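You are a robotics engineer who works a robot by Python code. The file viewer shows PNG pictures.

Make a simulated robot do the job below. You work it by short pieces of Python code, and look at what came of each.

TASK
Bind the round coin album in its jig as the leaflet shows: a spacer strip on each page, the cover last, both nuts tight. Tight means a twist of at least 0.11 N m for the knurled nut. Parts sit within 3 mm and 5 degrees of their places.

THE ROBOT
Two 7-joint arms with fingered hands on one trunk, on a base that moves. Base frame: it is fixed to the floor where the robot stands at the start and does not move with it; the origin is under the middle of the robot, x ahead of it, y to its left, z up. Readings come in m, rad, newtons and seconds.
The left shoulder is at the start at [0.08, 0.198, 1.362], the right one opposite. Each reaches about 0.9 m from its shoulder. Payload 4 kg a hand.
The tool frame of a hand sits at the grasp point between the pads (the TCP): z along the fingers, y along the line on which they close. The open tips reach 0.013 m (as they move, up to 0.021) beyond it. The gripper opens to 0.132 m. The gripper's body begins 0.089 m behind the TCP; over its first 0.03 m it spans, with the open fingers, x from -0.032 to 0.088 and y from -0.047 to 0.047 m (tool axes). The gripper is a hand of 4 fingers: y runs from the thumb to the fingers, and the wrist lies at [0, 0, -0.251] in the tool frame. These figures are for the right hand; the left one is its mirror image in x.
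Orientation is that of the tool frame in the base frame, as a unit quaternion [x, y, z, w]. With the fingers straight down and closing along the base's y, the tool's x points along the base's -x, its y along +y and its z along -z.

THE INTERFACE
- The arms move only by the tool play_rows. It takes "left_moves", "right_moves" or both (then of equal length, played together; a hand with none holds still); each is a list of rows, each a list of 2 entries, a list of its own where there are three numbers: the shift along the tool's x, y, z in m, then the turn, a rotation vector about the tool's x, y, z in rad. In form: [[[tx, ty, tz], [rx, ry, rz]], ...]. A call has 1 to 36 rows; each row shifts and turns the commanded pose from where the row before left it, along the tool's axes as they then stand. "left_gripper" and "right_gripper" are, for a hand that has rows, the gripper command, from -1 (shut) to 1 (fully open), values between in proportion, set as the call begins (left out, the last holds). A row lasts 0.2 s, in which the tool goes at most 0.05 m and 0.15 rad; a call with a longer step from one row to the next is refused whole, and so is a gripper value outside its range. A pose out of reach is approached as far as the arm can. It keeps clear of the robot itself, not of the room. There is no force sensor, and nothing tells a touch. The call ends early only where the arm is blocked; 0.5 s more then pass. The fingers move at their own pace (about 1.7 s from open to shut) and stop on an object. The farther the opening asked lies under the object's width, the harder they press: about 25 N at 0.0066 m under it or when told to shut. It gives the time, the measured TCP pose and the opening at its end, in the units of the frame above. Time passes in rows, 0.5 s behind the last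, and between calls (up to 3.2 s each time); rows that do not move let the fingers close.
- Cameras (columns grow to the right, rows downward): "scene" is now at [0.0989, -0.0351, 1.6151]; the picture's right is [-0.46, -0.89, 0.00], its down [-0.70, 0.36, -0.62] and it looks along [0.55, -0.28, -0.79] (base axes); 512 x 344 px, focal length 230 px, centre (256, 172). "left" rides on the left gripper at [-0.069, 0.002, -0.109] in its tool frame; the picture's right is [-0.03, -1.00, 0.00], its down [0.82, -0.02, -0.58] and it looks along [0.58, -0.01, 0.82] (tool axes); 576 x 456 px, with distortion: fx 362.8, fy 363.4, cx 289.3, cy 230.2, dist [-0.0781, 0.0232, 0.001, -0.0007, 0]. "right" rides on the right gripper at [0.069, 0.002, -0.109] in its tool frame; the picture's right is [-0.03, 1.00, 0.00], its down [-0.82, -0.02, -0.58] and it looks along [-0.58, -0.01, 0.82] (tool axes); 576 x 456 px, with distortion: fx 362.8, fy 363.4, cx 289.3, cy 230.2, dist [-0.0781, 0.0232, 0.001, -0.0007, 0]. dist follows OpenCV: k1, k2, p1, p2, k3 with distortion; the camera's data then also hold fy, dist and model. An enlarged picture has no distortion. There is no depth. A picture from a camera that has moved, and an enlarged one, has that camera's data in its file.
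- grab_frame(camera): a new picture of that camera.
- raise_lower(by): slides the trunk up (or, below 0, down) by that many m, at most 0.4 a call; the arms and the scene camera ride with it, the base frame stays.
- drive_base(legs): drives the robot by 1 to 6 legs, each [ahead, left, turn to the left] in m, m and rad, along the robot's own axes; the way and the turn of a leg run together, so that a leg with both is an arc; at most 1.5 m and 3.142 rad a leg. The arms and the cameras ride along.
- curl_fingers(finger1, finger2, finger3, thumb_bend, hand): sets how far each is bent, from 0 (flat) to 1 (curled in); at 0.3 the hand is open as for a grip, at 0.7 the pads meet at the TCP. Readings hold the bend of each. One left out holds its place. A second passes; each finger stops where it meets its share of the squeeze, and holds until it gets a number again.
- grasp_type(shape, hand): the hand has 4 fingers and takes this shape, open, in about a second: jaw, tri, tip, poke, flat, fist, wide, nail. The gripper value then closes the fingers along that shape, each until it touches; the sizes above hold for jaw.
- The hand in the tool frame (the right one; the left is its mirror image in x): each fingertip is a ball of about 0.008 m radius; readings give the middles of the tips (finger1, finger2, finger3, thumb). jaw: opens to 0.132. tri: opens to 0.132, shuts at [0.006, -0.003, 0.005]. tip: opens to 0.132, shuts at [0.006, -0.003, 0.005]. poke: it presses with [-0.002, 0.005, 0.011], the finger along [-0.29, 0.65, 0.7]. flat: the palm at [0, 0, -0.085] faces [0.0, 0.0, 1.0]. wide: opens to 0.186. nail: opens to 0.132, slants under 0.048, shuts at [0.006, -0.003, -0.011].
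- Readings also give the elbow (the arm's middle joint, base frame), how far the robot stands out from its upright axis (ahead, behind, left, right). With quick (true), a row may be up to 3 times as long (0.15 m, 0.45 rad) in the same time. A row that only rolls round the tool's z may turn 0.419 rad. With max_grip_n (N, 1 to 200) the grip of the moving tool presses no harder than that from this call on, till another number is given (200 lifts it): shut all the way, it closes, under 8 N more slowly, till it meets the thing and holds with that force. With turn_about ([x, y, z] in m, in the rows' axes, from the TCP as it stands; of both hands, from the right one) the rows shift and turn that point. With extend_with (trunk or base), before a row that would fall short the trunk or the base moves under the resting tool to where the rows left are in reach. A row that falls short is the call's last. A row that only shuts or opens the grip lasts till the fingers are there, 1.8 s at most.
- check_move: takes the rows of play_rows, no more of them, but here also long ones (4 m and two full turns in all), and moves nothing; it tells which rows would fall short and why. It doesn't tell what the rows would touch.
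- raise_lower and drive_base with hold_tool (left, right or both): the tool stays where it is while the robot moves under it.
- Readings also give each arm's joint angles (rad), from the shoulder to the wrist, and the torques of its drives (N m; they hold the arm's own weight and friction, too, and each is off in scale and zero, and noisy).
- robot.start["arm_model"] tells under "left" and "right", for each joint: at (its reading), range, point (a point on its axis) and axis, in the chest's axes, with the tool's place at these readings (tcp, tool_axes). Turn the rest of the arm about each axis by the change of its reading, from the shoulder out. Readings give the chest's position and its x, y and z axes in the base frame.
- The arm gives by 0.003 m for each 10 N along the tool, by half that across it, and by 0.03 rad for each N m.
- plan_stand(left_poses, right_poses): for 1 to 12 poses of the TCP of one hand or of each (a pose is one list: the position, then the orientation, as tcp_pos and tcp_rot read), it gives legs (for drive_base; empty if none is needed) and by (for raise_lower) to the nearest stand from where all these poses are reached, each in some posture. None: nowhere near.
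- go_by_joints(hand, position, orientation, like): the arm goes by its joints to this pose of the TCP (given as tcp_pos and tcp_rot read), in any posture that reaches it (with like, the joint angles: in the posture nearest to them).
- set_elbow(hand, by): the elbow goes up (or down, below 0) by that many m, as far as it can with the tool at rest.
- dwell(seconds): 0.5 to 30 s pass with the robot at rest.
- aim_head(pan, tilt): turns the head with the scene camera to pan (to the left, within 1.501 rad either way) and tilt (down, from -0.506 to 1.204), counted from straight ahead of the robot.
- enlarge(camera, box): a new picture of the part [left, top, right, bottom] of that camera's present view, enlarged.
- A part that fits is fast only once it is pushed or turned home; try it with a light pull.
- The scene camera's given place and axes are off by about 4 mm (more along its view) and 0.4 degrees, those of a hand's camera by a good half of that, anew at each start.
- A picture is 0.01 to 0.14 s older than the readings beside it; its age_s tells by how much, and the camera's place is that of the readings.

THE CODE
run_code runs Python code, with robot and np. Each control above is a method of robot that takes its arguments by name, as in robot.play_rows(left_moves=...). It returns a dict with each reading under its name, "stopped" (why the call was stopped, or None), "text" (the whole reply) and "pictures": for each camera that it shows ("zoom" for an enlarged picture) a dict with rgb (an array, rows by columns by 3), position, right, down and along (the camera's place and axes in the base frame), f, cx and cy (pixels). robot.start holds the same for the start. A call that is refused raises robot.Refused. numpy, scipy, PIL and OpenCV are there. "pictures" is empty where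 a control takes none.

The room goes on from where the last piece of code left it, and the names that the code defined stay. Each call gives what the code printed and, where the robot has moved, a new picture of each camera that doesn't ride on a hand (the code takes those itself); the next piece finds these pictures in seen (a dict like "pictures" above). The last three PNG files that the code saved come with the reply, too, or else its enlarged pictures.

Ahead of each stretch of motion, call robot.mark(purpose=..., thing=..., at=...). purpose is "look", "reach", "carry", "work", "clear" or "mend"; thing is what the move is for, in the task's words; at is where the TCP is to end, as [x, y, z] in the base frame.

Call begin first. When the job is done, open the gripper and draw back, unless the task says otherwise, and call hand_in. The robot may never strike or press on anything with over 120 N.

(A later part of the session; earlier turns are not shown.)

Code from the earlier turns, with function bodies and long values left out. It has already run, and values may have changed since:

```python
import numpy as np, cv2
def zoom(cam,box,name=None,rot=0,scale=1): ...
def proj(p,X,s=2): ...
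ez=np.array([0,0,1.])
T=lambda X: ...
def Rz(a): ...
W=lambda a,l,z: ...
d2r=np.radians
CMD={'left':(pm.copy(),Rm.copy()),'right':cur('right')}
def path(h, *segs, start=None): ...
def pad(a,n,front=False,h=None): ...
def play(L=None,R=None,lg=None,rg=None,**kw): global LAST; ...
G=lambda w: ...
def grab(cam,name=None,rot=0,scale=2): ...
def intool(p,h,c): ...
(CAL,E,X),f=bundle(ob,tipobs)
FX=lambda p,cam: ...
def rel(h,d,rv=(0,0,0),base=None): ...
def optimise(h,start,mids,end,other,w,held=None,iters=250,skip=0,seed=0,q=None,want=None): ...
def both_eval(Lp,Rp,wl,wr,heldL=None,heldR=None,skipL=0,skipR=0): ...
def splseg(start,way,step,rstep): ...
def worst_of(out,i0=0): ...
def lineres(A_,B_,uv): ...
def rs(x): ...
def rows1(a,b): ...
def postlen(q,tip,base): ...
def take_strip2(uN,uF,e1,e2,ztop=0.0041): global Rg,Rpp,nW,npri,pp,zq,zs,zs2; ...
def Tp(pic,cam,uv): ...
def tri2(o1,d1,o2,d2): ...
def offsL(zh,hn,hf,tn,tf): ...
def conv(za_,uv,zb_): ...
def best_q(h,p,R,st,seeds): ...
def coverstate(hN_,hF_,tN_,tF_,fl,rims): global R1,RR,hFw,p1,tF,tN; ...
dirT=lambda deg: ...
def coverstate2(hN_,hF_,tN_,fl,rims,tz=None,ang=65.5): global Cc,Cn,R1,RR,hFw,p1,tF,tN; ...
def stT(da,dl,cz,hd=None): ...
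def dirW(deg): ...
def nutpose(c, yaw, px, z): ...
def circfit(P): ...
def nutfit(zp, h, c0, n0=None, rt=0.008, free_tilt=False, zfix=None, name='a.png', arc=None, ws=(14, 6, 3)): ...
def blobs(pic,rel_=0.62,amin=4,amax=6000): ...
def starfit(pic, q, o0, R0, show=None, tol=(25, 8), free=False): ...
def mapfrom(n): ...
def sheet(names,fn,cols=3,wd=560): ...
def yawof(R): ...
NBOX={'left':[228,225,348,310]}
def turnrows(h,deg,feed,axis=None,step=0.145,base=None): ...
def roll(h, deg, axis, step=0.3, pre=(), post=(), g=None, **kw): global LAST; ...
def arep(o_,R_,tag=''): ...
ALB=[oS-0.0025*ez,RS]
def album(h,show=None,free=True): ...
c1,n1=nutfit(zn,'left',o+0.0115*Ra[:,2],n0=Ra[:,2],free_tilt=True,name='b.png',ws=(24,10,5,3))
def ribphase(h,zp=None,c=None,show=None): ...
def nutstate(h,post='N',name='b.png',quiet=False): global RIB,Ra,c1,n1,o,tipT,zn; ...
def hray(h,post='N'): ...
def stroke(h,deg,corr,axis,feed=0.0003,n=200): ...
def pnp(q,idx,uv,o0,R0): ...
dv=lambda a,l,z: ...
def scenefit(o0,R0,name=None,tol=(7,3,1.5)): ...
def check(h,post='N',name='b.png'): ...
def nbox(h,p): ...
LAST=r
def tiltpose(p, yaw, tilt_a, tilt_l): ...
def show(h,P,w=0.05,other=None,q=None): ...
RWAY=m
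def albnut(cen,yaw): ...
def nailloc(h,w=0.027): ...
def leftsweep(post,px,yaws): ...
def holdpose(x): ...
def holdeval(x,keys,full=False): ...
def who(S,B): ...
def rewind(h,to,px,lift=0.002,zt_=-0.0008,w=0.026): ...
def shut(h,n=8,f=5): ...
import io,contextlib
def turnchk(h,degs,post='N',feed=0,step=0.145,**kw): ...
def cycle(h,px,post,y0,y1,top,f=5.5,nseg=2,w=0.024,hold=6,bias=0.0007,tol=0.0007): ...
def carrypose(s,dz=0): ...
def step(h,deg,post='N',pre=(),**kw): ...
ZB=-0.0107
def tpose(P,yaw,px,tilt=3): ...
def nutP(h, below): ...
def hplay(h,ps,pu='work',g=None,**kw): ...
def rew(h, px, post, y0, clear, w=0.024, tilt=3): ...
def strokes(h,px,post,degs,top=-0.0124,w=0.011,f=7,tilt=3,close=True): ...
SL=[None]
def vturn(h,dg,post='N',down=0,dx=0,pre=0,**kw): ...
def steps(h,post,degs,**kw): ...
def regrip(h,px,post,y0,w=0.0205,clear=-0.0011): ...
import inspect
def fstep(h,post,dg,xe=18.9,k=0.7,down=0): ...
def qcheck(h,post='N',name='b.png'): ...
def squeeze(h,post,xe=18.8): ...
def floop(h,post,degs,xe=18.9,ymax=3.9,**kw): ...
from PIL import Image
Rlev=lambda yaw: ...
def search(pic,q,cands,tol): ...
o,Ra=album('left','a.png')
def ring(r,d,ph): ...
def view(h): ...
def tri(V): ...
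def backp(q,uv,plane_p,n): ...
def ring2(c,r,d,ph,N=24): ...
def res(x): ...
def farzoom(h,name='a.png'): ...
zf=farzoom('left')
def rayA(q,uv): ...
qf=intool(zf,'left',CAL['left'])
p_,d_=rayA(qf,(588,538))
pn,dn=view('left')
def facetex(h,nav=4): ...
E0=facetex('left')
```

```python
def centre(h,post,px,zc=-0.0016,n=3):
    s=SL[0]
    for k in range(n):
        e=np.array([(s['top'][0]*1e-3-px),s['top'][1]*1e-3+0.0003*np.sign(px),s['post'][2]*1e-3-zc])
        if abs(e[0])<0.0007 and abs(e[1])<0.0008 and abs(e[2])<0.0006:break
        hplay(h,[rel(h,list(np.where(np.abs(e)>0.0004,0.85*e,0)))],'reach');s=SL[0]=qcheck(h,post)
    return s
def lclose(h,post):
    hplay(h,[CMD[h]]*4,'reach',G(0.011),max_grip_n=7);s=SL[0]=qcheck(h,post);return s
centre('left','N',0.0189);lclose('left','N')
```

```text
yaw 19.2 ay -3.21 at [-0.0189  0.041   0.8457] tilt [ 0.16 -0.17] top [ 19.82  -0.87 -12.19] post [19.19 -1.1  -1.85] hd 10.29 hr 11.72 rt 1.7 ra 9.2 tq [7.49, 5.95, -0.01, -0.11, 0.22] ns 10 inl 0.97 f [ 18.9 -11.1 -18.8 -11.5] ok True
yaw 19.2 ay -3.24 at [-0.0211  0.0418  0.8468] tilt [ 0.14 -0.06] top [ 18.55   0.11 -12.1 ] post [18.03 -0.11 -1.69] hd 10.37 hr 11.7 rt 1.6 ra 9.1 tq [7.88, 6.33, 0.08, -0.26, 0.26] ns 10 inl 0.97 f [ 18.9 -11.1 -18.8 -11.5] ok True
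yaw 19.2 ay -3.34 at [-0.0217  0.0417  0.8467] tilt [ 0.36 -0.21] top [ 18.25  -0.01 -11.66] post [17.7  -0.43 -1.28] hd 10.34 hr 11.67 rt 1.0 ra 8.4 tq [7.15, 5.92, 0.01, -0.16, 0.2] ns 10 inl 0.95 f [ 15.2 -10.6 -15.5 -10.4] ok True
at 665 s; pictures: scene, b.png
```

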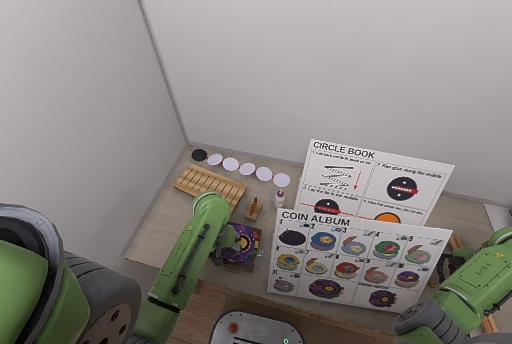

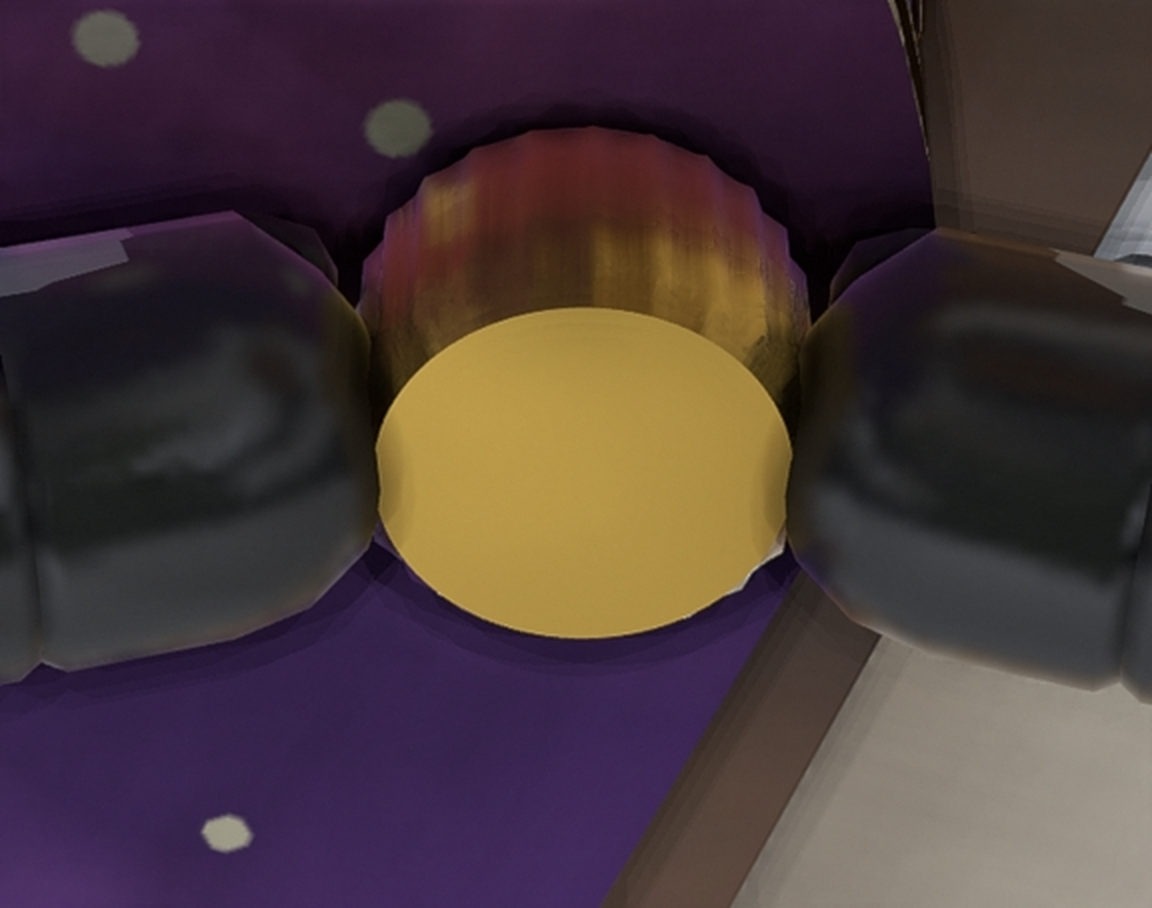

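```python
s0=SL[0];s=vturn('left',6,'N',down=0.0009,dx=-0.0006,pre=1,g=G(0.0065),max_grip_n=12);print('adv',round((s['ra']-s0['ra']+3.5)%15-3.5,1))
if s['ok'] and abs(s['top'][0]-19)<1.6: floop('left','N',[6]*6,k=0.35,ymax=4.7)
```

```text
yaw 13.5 ay -1.51 at [-0.0228  0.0404  0.8467] tilt [0.28 0.67] top [ 16.56   0.56 -12.98] post [16.07  0.33 -2.5 ] hd 10.45 hr 11.66 rt 7.1 ra 7.1 tq [6.38, 5.33, -0.21, -0.37, 0.11] ns 10 inl 0.9 f [ 14.4 -10.9 -14.7 -10. ] ok True
adv -1.3
at 667 s; pictures: scene, b.png
```

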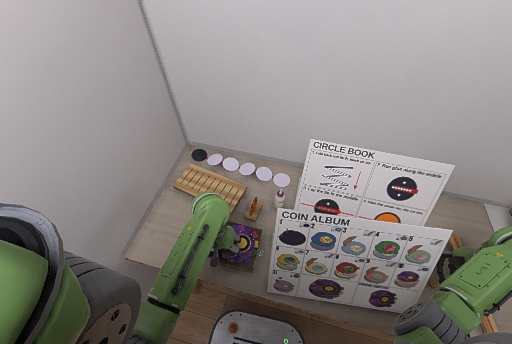

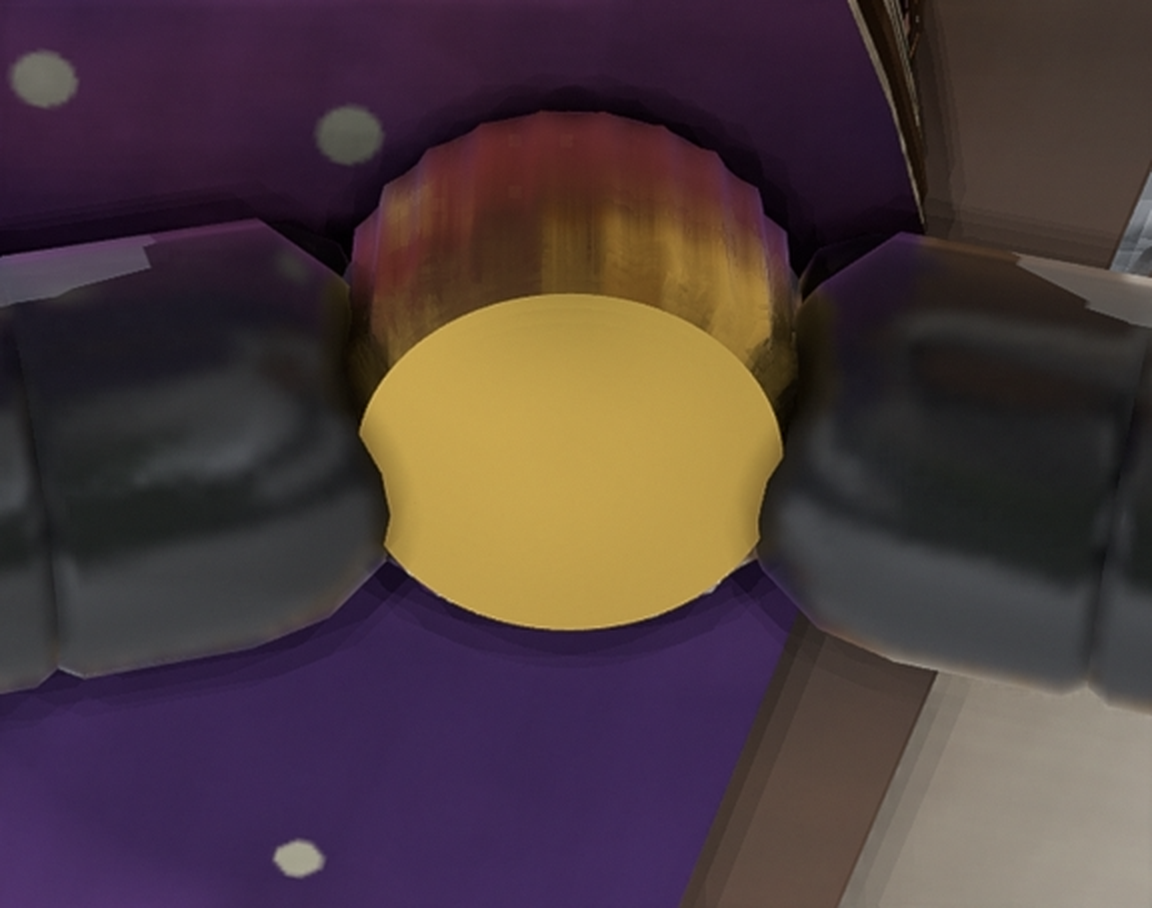

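```python
def faceangle(E0,E1,rmax=0.0056,show=None):
    g=np.linspace(-0.008,0.008,400);Xg,Yg=np.meshgrid(g,g);m=(np.hypot(Xg,Yg)<rmax)
    bp=lambda E:cv2.GaussianBlur(E,(0,0),4)-cv2.GaussianBlur(E,(0,0),14)
    A=bp(E0);B=bp(E1);an=np.arange(-180,180,1.0);cs=[]
    for a in an:
        Ar=cv2.warpAffine(A,cv2.getRotationMatrix2D((199.5,199.5),a,1),(400,400));cs.append((Ar[m]*B[m]).sum()/np.sqrt((Ar[m]**2).sum()*(B[m]**2).sum()))
    cs=np.array(cs);i=cs.argmax();oth=cs[np.abs((an-an[i]+180)%360-180)>25].max();print('face turned CW',an[i],'corr',round(cs[i],2),'next',round(oth,2))
    if show:Image.fromarray(np.clip(128+np.hstack([A/A[m].std(),B/B[m].std()])*30,0,255).astype(np.uint8)).save(show)
    return an[i]
E1=facetex('left');faceangle(E0,E1,show='a.png');print(LAST['time'])
```

```text
face turned CW -15.0 corr 0.09 next 0.08
666.4
at 670 s; pictures: a.png
```

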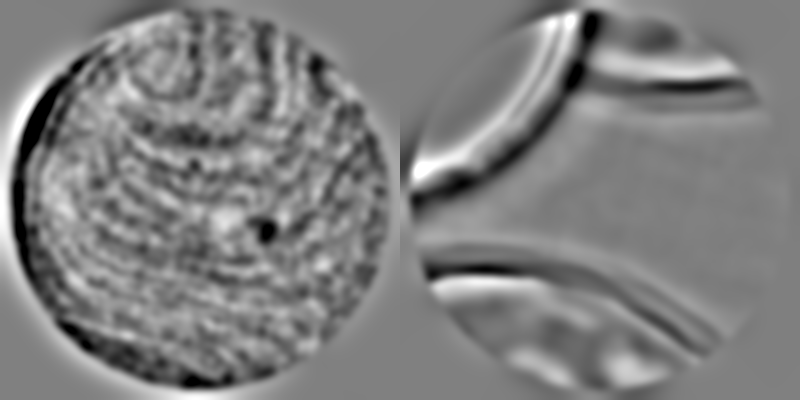

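```python
zoom('scene',[205,215,275,275],'s.png',0,2);pic=grab('left','a.png')
```

```text
at 674 s; pictures: s.png, a.png
```

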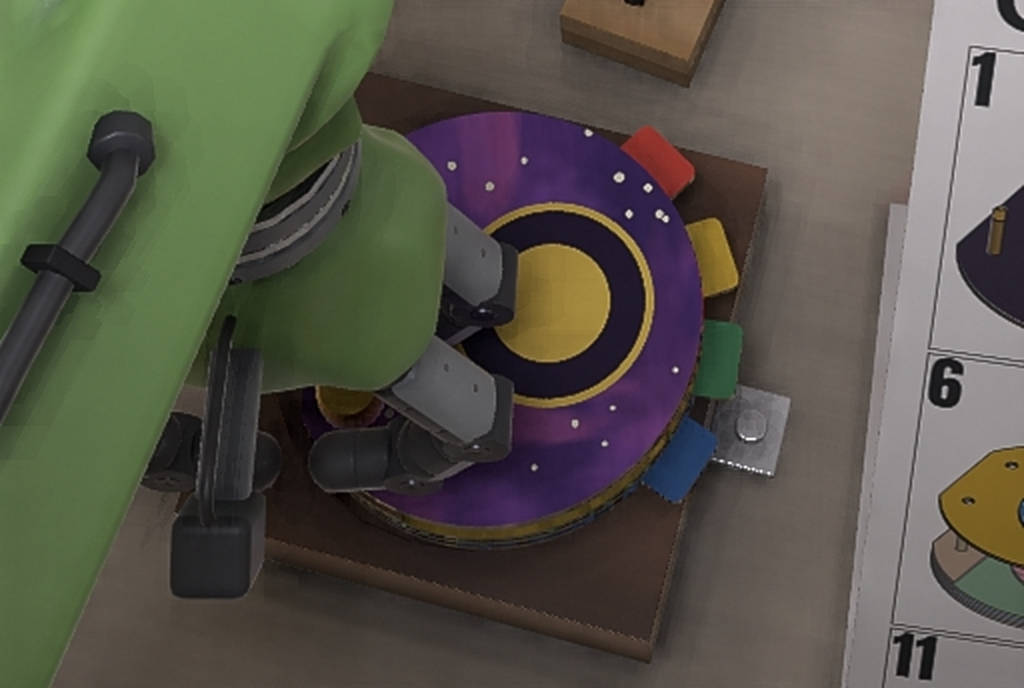

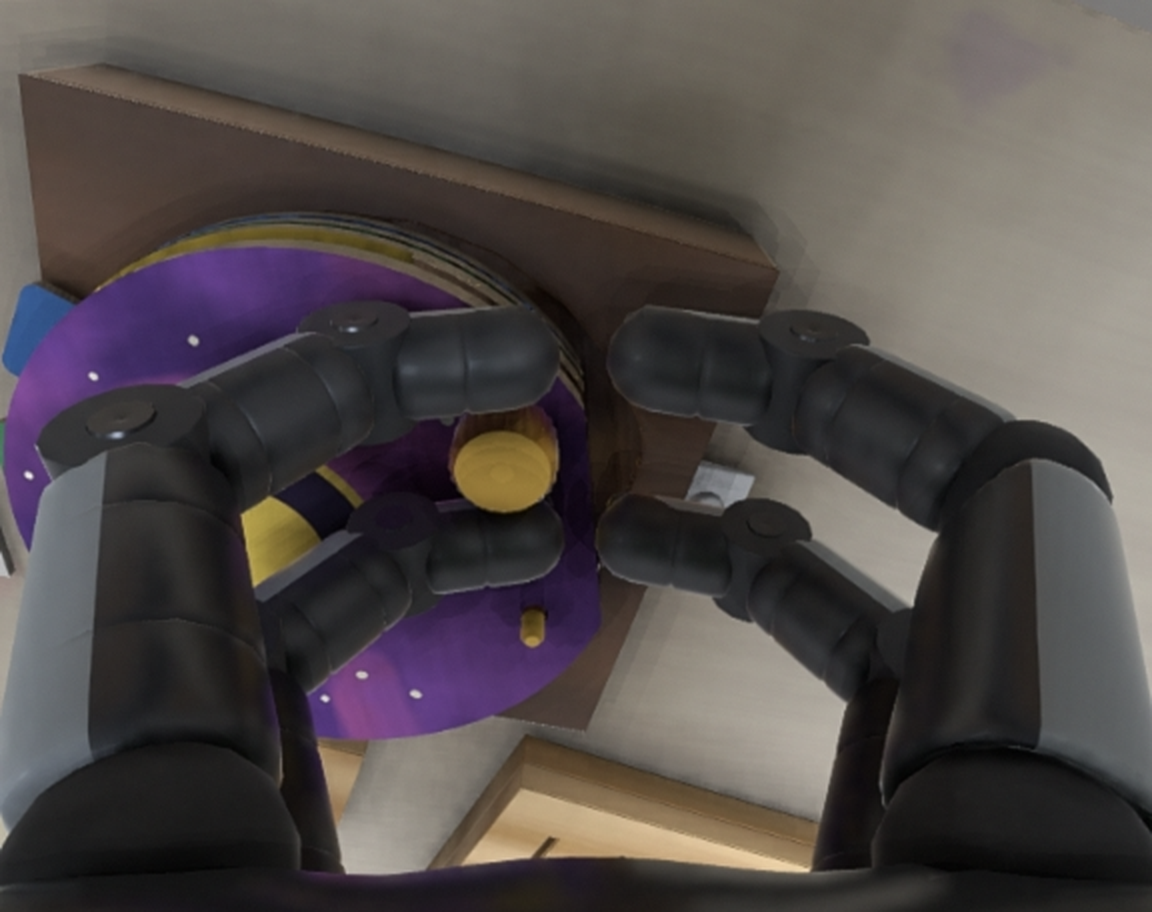

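```python
C,Rc=CMD['left'];hplay('left',[(C+0.003*ez,Rc)]*3,'mend',G(0.024),max_grip_n=200)
p=zoom('scene',[205,215,275,275]);q=FX(p,'scene')
b=search(p,q,[(W(a,l,0.855),Rlev(y)) for a in(-0.04,-0.036,-0.032) for l in (0.024,0.028,0.032) for y in (14,17,20)],(4,2,1.2));print(b[0]);arep(b[1],b[2],'scene')
ALB[:]=[b[1]-dv(-0.0025,0,0.0062),b[2]]
o,Ra=album('left','a.png');print(o*1e3,LAST['time'])
```

```text
9
scene near post base [-0.0369  0.0254  0.8542] centre [-0.0033 -0.0055  0.8546] yaw 18.53 n (a,l) deg [0.17 0.86]
stars 6 rms 0.13 corr mm [-1.  -0.4  0.4] deg [-0.71  0.32  0.1 ]
 near post base [-0.0355  0.0255  0.8477] centre [-0.0018 -0.0054  0.8484] yaw 18.62 n (a,l) deg [0.25 1.64]
[ 1.0136 12.3246 -0.1999] 675.5
at 676 s; pictures: scene, a.png
```

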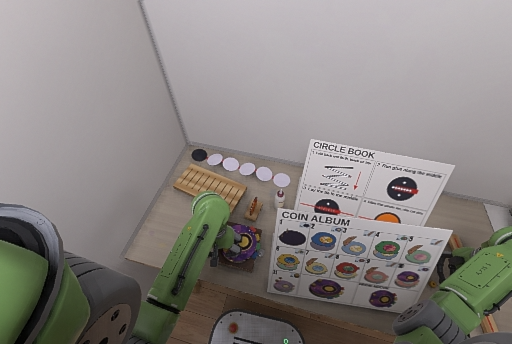

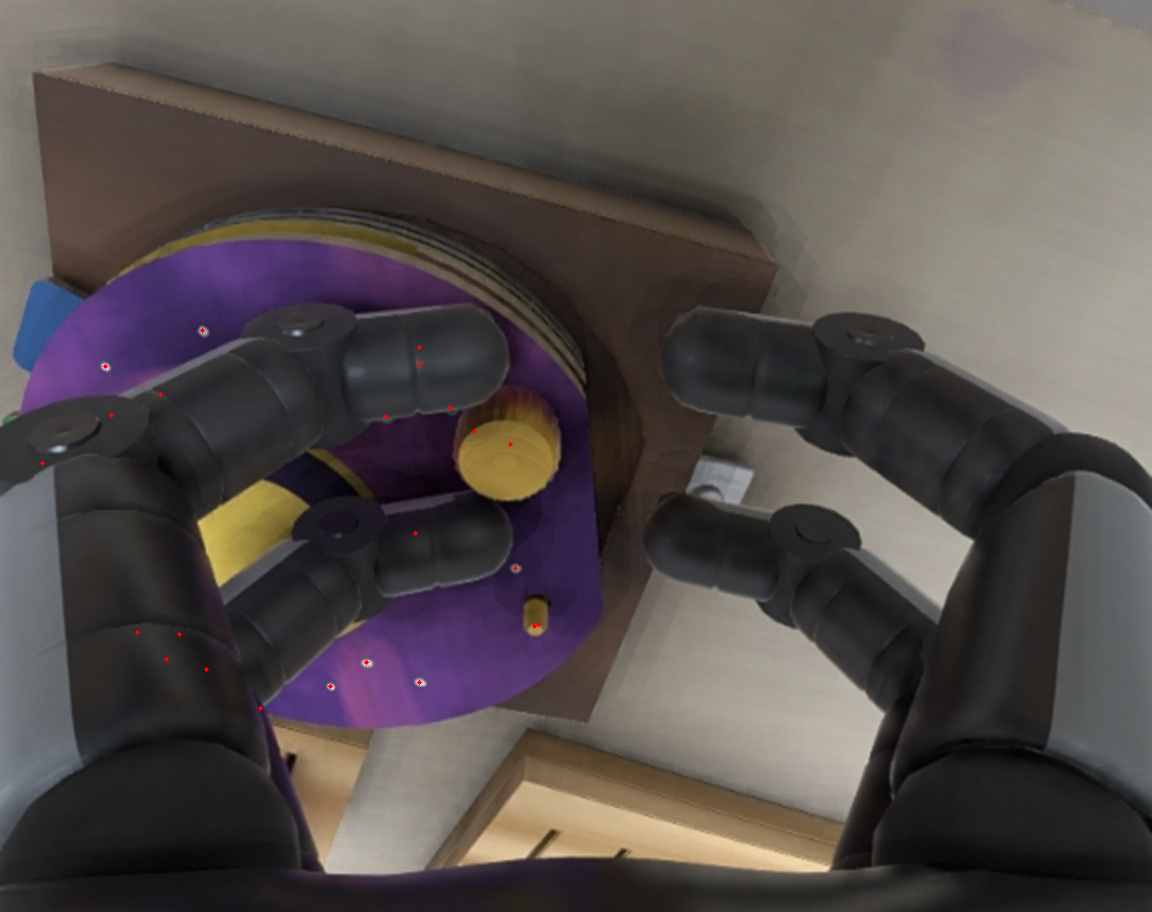

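```python
C,Rc=CMD['left'];tgt=np.array([0.0184,-0.0003,-0.0005]);d=o-tgt
P=C+Rc@(o+np.array([0,0,ZB-tgt[2]]));y=yawof(Rc)
ps=[(C+Rc@np.array([0,d[1]*0.6,0])+0.001*ez,Rc),(C+Rc@np.array([d[0]*0.12,d[1],0])+0.001*ez,Rc),(C+Rc@np.array([d[0]*0.6,d[1],0])+0.0015*ez,Rc)]
ps+=[tpose(P+0.0008*ez*(k<5),y+(-30-y)*k/5,0.0184) for k in range(6)]
hplay('left',ps,'mend',G(0.025),max_grip_n=200,quick=True);s=SL[0]=qcheck('left','N')
E1=facetex('left');faceangle(E0,E1,show='a.png')
```

```text
yaw -30.4 ay 18.62 at [-0.0346  0.0261  0.8468] tilt [0.19 1.5 ] top [19.    0.08 -9.49] post [18.07  0.53  1.01] hd 10.42 hr 12.58 rt 0.4 ra 4.5 tq [7.31, 6.51, -0.11, -0.26, 0.31] ns 14 inl 1.0 f [ 20.  -11.1 -20.1 -11.8] ok True
face turned CW 74.0 corr 0.2 next 0.18
at 678 s; pictures: scene, b.png, a.png
```

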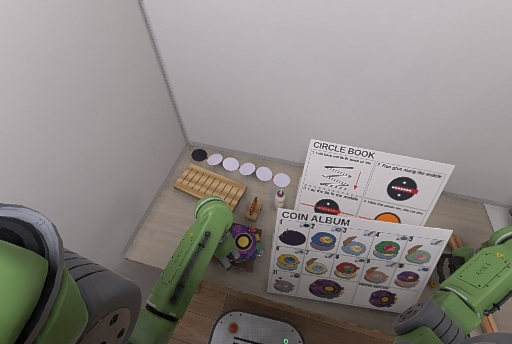

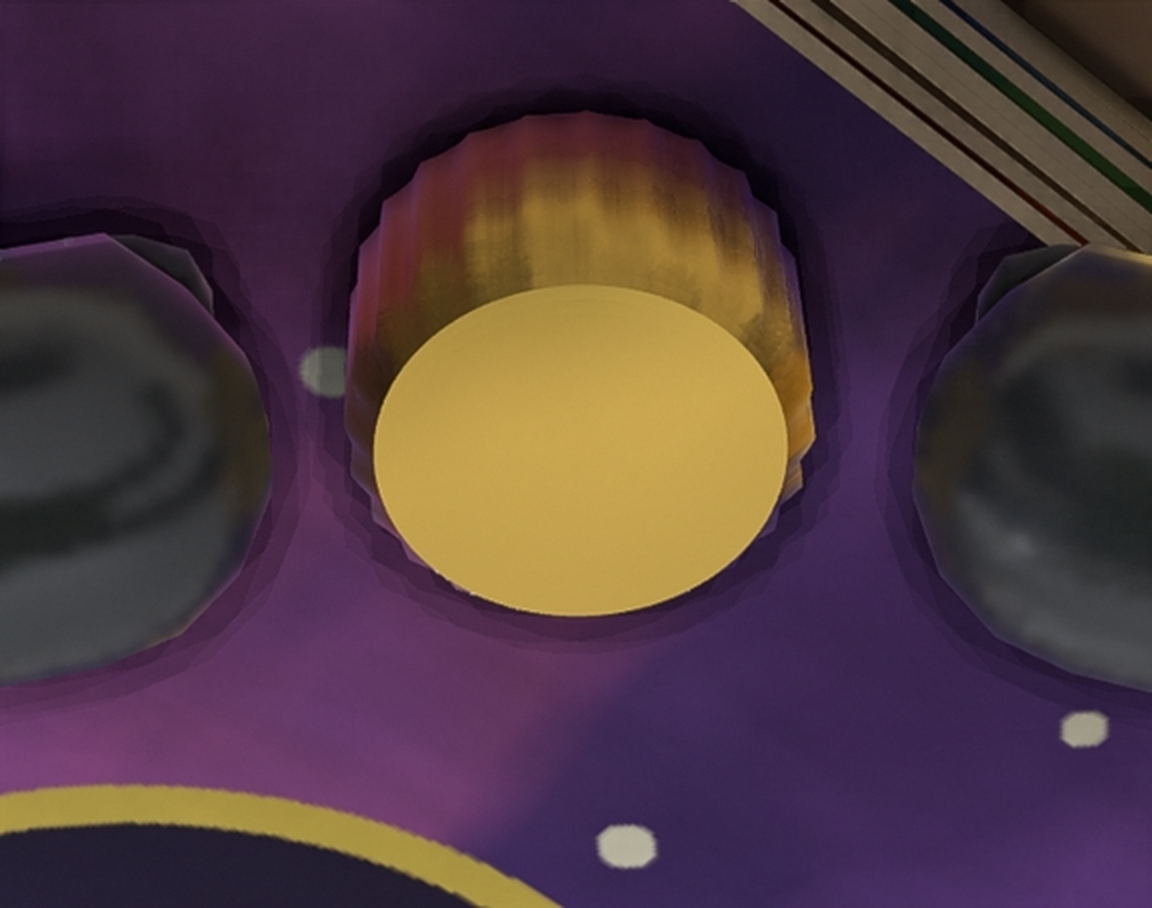

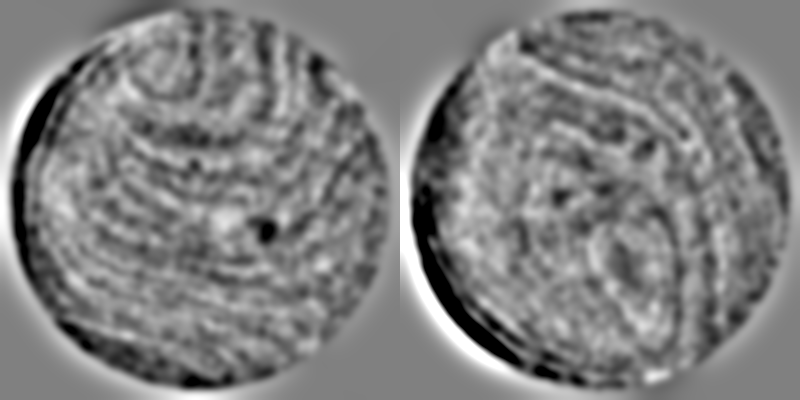

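```python
p=rel('left',[0,0.0003,0.0022]);hplay('left',[p]*5,'mend',G(0.011),max_grip_n=7);s=SL[0]=qcheck('left','N')
if s['ok'] and abs(s['top'][0]-18.9)<1.5:
    C,Rc=CMD['left'];c=C+Rc@np.r_[c1[:2],ZB]
    with contextlib.redirect_stdout(io.StringIO()):o_,R_=scenefit(ALB[0]+dv(-0.0025,0,0.0062),ALB[1])
    a_=T(o_);y_=yawof(R_);print(a_,y_);d=dv(-0.0252-a_[0],0.0400-a_[1],0)
    nrm=np.cross(ez,d/np.linalg.norm(d))
    ps=[(c+d*k/6+nrm*0.0016*np.sin(np.pi*k/6)+Rz(-d2r(y_)*k/6)@(C-c),Rz(-d2r(y_)*k/6)@Rc) for k in range(1,7)]
    hplay('left',ps,'mend')
    p=zoom('scene',[205,215,275,275],'s.png',0,2);q=FX(p,'scene')
    b=search(p,q,[(W(a,l,0.854),Rlev(y)) for a in(-0.027,-0.024) for l in (0.038,0.041) for y in (-3,0,3,6)],(4,2,1.2));print(b[0]);arep(b[1],b[2],'scene')
    ALB[:]=[b[1]-dv(-0.0025,0,0.0062),b[2]];s=SL[0]=qcheck('left','N')
```

```text
yaw -30.2 ay 18.62 at [-0.0346  0.0257  0.8484] tilt [0.34 1.39] top [ 19.22  -0.1  -12.91] post [18.36  0.15 -2.25] hd 10.59 hr 12.55 rt 0.5 ra 4.3 tq [7.46, 6.73, -0.11, -0.25, 0.27] ns 12 inl 0.98 f [ 15.2 -11.8 -15.3 -10.7] ok True
[-0.0372  0.0254  0.8549] 18.476173781332704
8
scene near post base [-0.0246  0.0406  0.8528] centre [-0.0021  0.0008  0.8524] yaw 0.74 n (a,l) deg [ 0.34 -0.5 ]
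yaw -48.8 ay 0.63 at [-0.0243  0.0406  0.8477] tilt [ 1.05 -0.5 ] top [ 19.32   0.08 -12.75] post [18.12  0.13 -2.12] hd 10.59 hr 12.45 rt 1.1 ra 5.6 tq [7.82, 7.31, -0.25, -0.17, 0.22] ns 11 inl 0.95 f [ 15.2 -11.8 -15.3 -10.7] ok True
at 680 s; pictures: scene, s.png, b.png
```

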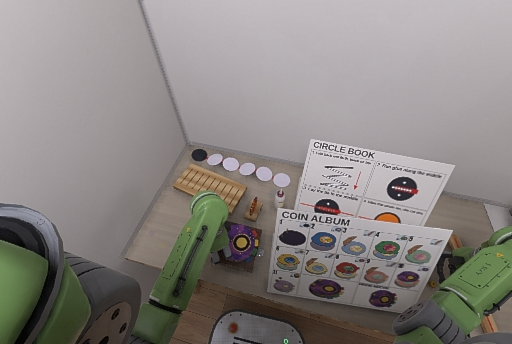

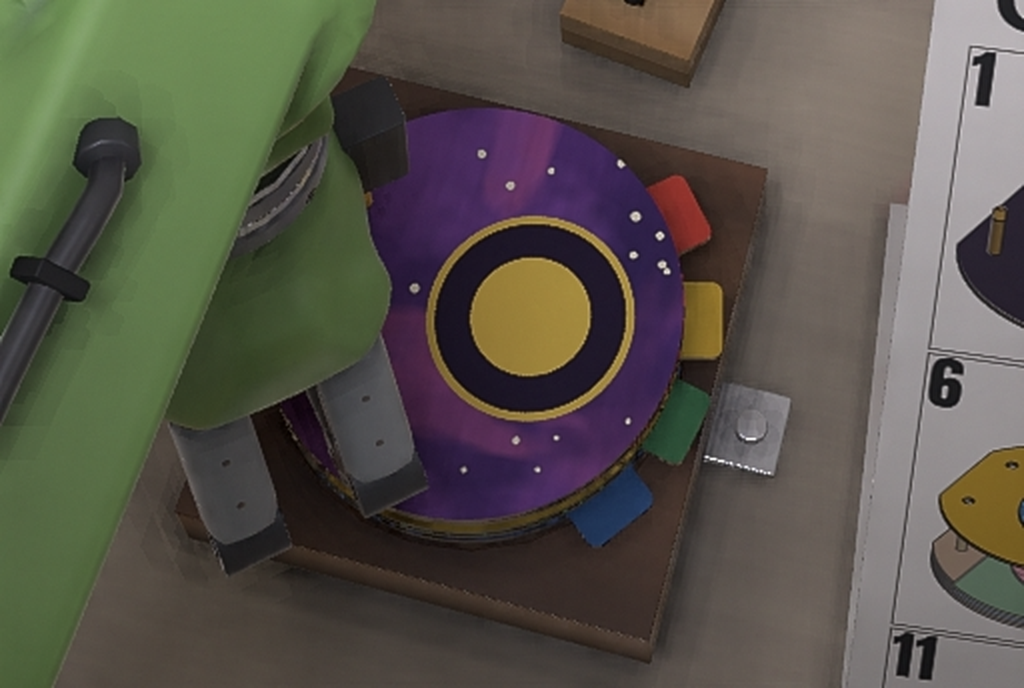

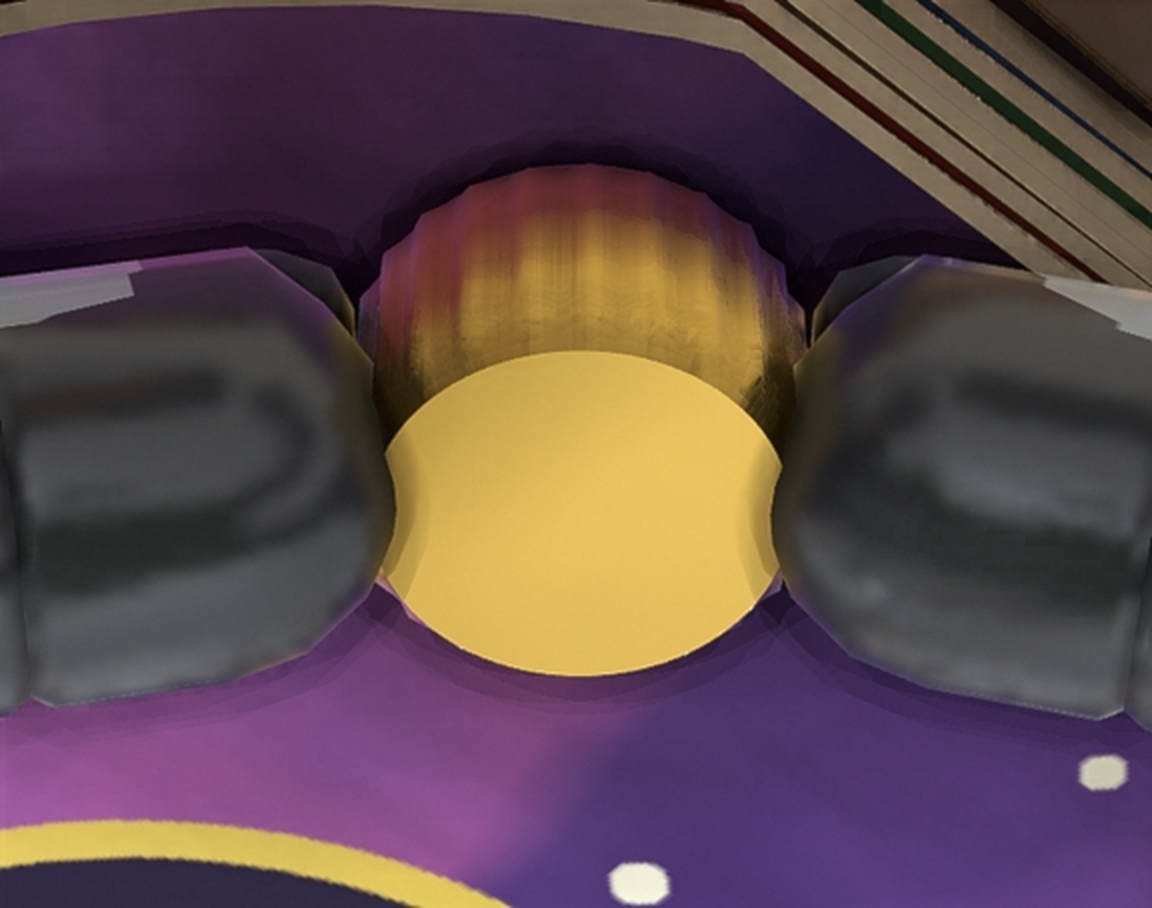

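```python
C,Rc=CMD['left'];d=dv(-0.0006,-0.0004,0)
hplay('left',[(C+d-0.001*ez,Rc),(C+d-0.002*ez,Rc)],'mend')
s=SL[0]=qcheck('left','N')
s=SL[0]=rew('left',0.0188,'N',30,-0.0010,w=0.0225)
scenefit(W(-0.025,0.040,0.853),Rlev(s['ay']));zoom('scene',[205,215,275,275],'s.png',0,2)
```

```text
yaw -48.7 ay 0.6 at [-0.0236  0.0417  0.8475] tilt [ 0.18 -0.22] top [ 19.07   0.01 -13.48] post [17.89 -0.02 -2.9 ] hd 10.51 hr 12.56 rt 1.3 ra 5.7 tq [7.13, 5.84, 0.32, 0.23, 0.28] ns 11 inl 0.97 f [ 15.2 -11.8 -14.7 -12. ] ok True
yaw 29.9 ay 0.99 at [-0.0236  0.039   0.8469] tilt [0.02 0.08] top [ 19.21   1.31 -11.89] post [18.69  0.73 -1.72] hd 10.13 hr 11.47 rt 4.1 ra 5.1 tq [7.89, 6.45, 0.15, -0.01, 0.21] ns 11 inl 0.98 f [ 18.4  -9.7 -19.1  -9.7] ok True
stars 11 rms 0.13 corr mm [-0.  -0.1 -0.6] deg [ 0.57 -0.01 -0.49]
scene near post base [-0.025   0.0399  0.8524] centre [-0.0026  0.0001  0.852 ] yaw 0.5 n (a,l) deg [ 0.   -0.57]
at 684 s; pictures: scene, b.png, s.png
```

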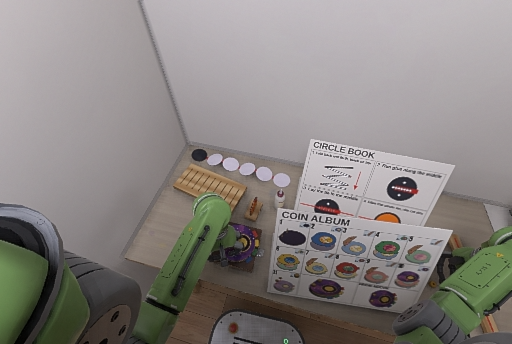

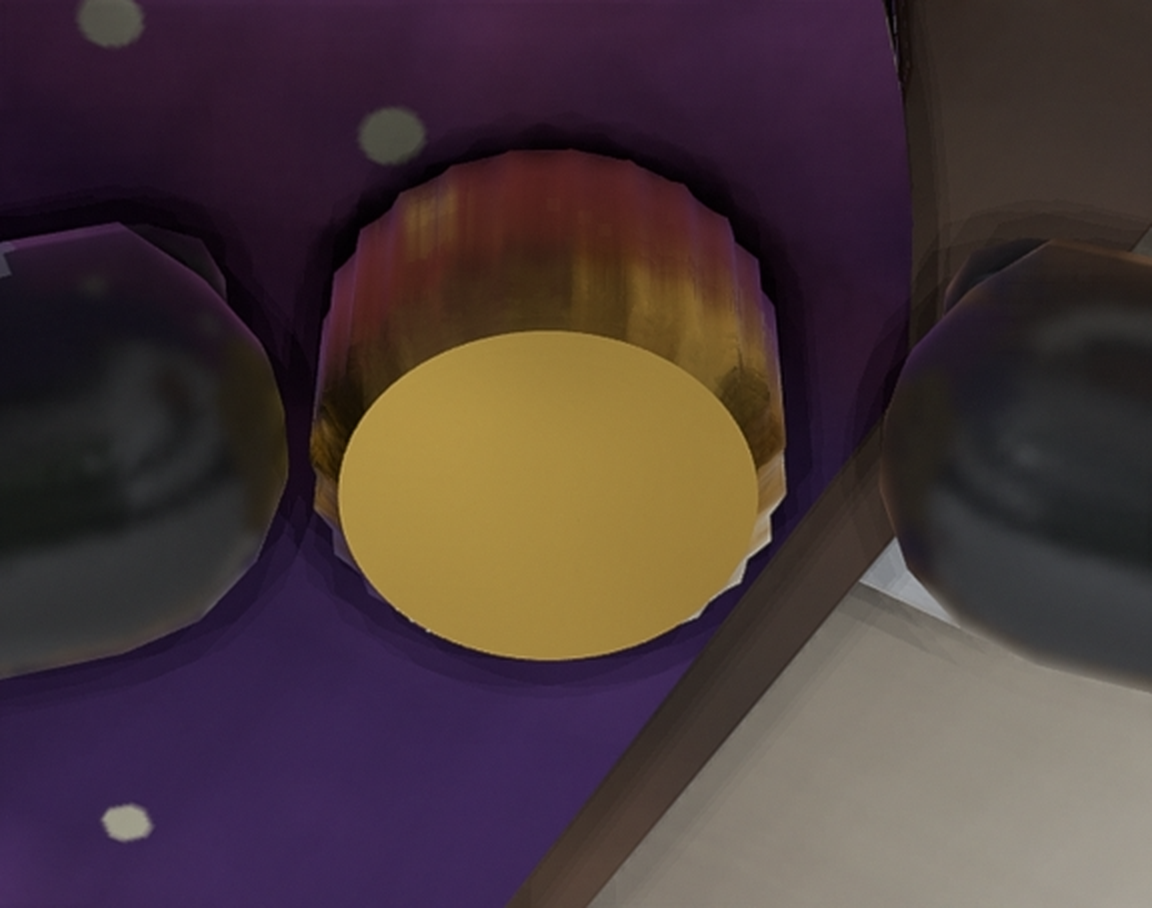

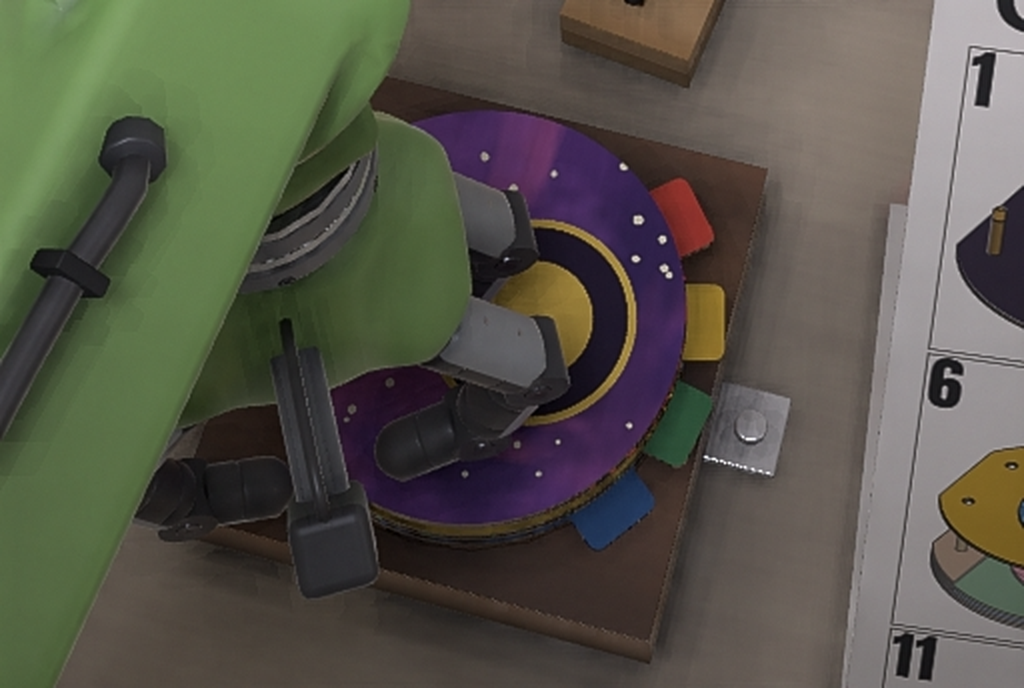

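```python
p=rel('left',[0,0.0014,-0.0003]);hplay('left',[p]*4,'reach',G(0.011),max_grip_n=7);s=SL[0]=qcheck('left','N')
if s['ok'] and abs(s['top'][0]-19)<1.3:
    C,Rc=CMD['left'];c=C+Rc@np.r_[c1[:2],ZB];d=dv(0.0027,0.0013,-0.0004)
    hplay('left',[(c+d*k/2+Rz(-d2r(5)*k/2)@(C-c),Rz(-d2r(5)*k/2)@Rc) for k in (1,2)],'work');ALB[0]=ALB[0]+d;ALB[1]=Rz(d2r(-3))@ALB[1];s=SL[0]=qcheck('left','N')
```

```text
yaw 29.7 ay 0.29 at [-0.022   0.0401  0.8468] tilt [0.2  0.04] top [ 19.43   0.09 -13.03] post [19.19 -0.62 -2.43] hd 10.57 hr 11.55 rt 4.9 ra 5.5 tq [8.36, 6.93, 0.11, -0.08, 0.18] ns 10 inl 0.97 f [ 15.2 -12.6 -15.1 -10.9] ok True
yaw 24.6 ay -0.62 at [-0.0227  0.0405  0.8459] tilt [0.29 0.13] top [ 17.76  -0.58 -11.7 ] post [17.45 -1.3  -1.19] hd 10.48 hr 11.56 rt 0.6 ra 5.3 tq [7.65, 6.96, -0.15, 0.28, 0.24] ns 11 inl 0.96 f [ 14.9 -10.  -16.3  -9.1] ok True
at 686 s; pictures: scene, b.png
```

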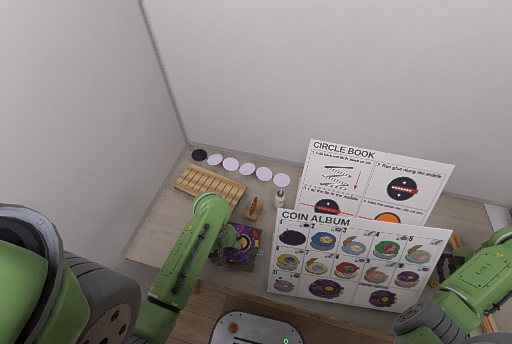

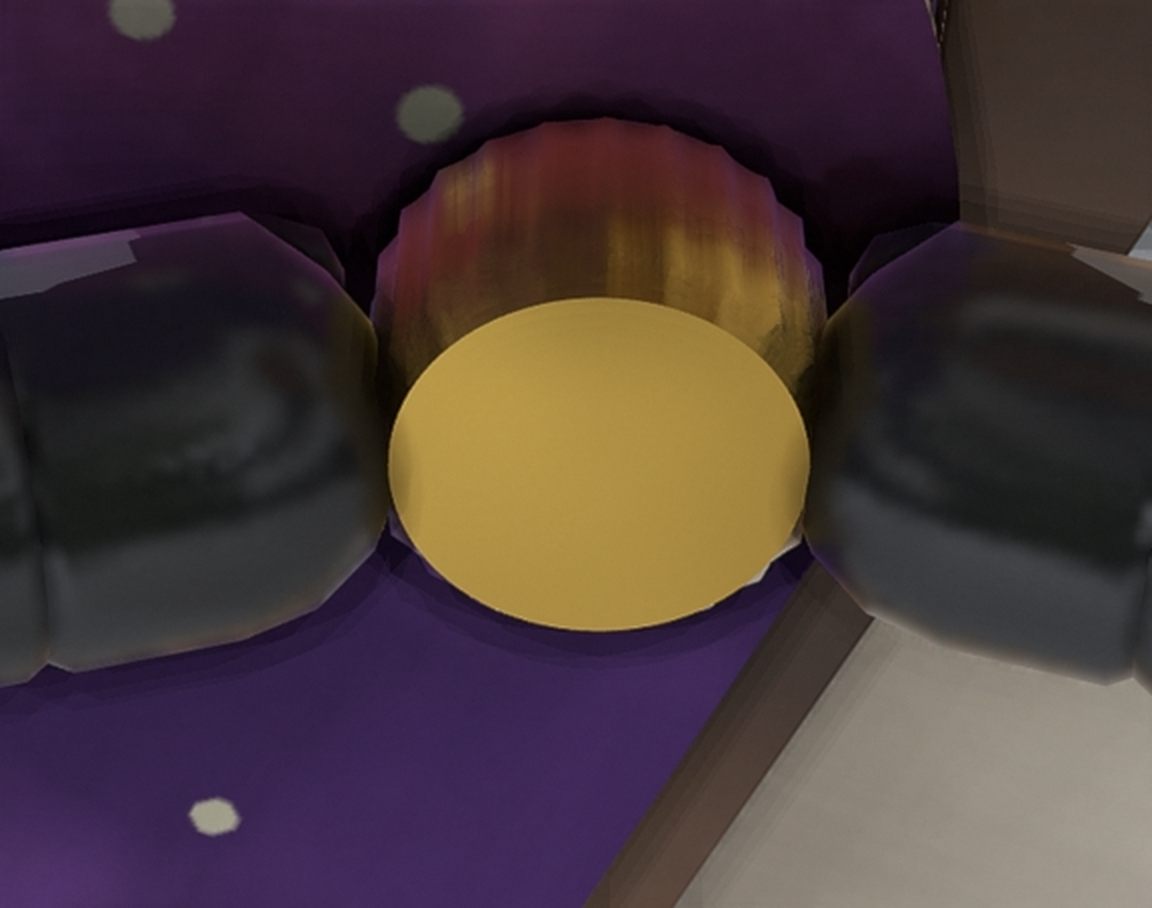

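```python
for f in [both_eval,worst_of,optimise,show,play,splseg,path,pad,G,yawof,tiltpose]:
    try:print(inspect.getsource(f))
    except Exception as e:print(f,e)
print([ (T(p),yawof(R)) for p,R in RWAY])
import types
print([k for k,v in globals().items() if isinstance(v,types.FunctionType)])
```

```text
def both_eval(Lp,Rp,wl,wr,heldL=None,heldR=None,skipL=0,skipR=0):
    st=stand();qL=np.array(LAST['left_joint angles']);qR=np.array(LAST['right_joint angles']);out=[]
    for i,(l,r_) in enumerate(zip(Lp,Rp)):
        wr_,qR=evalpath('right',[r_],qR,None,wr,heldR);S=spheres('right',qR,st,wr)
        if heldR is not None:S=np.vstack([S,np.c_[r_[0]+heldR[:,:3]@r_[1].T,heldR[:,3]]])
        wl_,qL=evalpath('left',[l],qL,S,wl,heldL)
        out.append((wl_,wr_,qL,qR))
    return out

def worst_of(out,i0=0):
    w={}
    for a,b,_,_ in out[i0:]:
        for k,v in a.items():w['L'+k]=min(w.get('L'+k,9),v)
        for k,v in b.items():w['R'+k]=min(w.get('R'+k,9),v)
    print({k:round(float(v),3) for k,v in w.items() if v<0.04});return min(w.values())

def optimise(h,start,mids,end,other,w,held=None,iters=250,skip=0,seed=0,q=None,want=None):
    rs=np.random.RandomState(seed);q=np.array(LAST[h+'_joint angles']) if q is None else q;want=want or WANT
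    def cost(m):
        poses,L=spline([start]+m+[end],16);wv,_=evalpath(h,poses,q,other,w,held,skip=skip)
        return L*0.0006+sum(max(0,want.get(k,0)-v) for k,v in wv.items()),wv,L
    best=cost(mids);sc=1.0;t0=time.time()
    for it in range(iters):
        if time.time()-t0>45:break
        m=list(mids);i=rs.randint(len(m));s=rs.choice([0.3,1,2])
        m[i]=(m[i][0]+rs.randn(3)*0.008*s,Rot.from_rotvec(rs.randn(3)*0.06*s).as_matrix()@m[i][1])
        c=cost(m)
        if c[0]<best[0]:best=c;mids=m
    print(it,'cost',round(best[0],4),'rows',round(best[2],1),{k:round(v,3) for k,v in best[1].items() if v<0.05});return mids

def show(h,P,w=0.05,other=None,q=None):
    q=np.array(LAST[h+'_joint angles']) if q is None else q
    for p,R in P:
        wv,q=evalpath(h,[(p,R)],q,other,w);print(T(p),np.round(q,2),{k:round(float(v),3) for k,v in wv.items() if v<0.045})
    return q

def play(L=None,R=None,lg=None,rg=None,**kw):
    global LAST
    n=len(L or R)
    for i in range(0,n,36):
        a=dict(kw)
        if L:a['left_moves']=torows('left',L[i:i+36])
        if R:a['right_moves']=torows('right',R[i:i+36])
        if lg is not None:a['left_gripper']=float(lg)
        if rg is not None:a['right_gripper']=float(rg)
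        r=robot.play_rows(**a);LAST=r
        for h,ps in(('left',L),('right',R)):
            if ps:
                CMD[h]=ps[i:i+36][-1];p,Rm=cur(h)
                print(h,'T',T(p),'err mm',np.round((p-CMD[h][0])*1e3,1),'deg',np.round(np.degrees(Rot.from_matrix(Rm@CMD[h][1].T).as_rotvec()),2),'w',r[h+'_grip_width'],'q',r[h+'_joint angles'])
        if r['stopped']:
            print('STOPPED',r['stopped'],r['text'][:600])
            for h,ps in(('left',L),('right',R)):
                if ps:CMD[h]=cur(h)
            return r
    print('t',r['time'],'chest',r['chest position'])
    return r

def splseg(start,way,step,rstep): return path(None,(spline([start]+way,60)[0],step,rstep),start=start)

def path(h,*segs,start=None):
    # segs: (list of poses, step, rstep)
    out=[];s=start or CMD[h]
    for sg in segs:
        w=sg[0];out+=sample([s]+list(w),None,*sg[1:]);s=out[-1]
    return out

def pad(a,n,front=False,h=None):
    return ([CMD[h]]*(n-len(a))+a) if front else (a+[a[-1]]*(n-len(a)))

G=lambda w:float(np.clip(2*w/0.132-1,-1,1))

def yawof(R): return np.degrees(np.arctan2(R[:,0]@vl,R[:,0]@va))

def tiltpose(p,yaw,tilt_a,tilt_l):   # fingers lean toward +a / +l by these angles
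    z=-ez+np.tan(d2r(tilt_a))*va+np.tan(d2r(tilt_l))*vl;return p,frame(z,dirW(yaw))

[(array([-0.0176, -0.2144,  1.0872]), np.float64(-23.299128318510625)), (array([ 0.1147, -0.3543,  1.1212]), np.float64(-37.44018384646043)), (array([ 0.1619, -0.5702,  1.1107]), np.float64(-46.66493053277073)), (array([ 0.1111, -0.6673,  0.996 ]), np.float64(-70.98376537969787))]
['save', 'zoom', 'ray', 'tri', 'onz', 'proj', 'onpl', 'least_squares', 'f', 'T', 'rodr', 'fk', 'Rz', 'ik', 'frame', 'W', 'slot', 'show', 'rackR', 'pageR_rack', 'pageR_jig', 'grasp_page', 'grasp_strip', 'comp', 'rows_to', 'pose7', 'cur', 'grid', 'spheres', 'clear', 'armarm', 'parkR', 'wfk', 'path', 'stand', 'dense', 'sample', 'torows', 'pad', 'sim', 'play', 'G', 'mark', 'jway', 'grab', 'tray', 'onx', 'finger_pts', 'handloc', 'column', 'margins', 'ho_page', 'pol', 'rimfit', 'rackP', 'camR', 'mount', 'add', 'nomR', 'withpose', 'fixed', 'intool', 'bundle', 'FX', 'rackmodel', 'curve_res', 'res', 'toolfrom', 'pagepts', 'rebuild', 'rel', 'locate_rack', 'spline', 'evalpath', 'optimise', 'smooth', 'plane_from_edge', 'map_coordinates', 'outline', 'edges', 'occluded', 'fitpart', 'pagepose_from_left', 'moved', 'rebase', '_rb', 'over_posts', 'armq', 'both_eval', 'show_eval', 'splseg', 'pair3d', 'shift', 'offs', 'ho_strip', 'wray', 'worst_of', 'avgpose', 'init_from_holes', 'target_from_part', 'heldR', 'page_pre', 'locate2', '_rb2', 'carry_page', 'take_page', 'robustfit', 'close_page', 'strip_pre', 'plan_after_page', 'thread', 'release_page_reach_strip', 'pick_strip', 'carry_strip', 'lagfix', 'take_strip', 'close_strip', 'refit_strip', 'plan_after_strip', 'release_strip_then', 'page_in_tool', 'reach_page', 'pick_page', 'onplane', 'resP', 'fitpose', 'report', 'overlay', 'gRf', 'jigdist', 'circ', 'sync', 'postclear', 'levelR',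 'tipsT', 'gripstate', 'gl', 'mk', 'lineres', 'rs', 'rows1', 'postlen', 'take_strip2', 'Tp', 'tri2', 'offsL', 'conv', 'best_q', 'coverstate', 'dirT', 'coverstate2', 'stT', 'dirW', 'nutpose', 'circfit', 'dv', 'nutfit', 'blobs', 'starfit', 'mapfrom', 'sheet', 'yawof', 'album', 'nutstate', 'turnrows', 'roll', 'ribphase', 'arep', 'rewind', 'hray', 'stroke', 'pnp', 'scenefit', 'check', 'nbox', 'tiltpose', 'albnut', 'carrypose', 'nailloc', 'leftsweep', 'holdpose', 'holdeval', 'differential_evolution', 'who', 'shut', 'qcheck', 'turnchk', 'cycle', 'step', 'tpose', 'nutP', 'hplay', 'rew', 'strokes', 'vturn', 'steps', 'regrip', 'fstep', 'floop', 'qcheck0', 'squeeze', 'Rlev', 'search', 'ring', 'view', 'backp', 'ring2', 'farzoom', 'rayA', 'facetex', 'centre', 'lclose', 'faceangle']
at 686 s; pictures: none, as the robot has not moved
```

```python
s=SL[0]=rew('left',0.0186,'N',-18,-0.0012,w=0.0225)
centre('left','N',0.0190,zc=-0.0013);lclose('left','N')
```

```text
yaw -18.7 ay -0.95 at [-0.0221  0.0411  0.8479] tilt [ 0.26 -0.03] top [ 19.62   0.13 -11.56] post [18.66 -0.31 -1.09] hd 10.42 hr 12.22 rt 2.8 ra 5.6 tq [7.92, 7.0, -0.22, -0.04, 0.32] ns 17 inl 1.0 f [ 18.5 -10.7 -18.7 -11.2] ok True
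yaw -18.5 ay -0.89 at [-0.0216  0.0411  0.8476] tilt [0.42 0.04] top [ 19.86  -0.18 -11.54] post [19.29 -0.6  -0.63] hd 10.88 hr 12.18 rt 2.9 ra 5.5 tq [7.18, 6.12, -0.05, -0.12, 0.25] ns 13 inl 1.0 f [ 14.6 -10.6 -15.1  -9.5] ok True
at 690 s; pictures: scene, b.png
```

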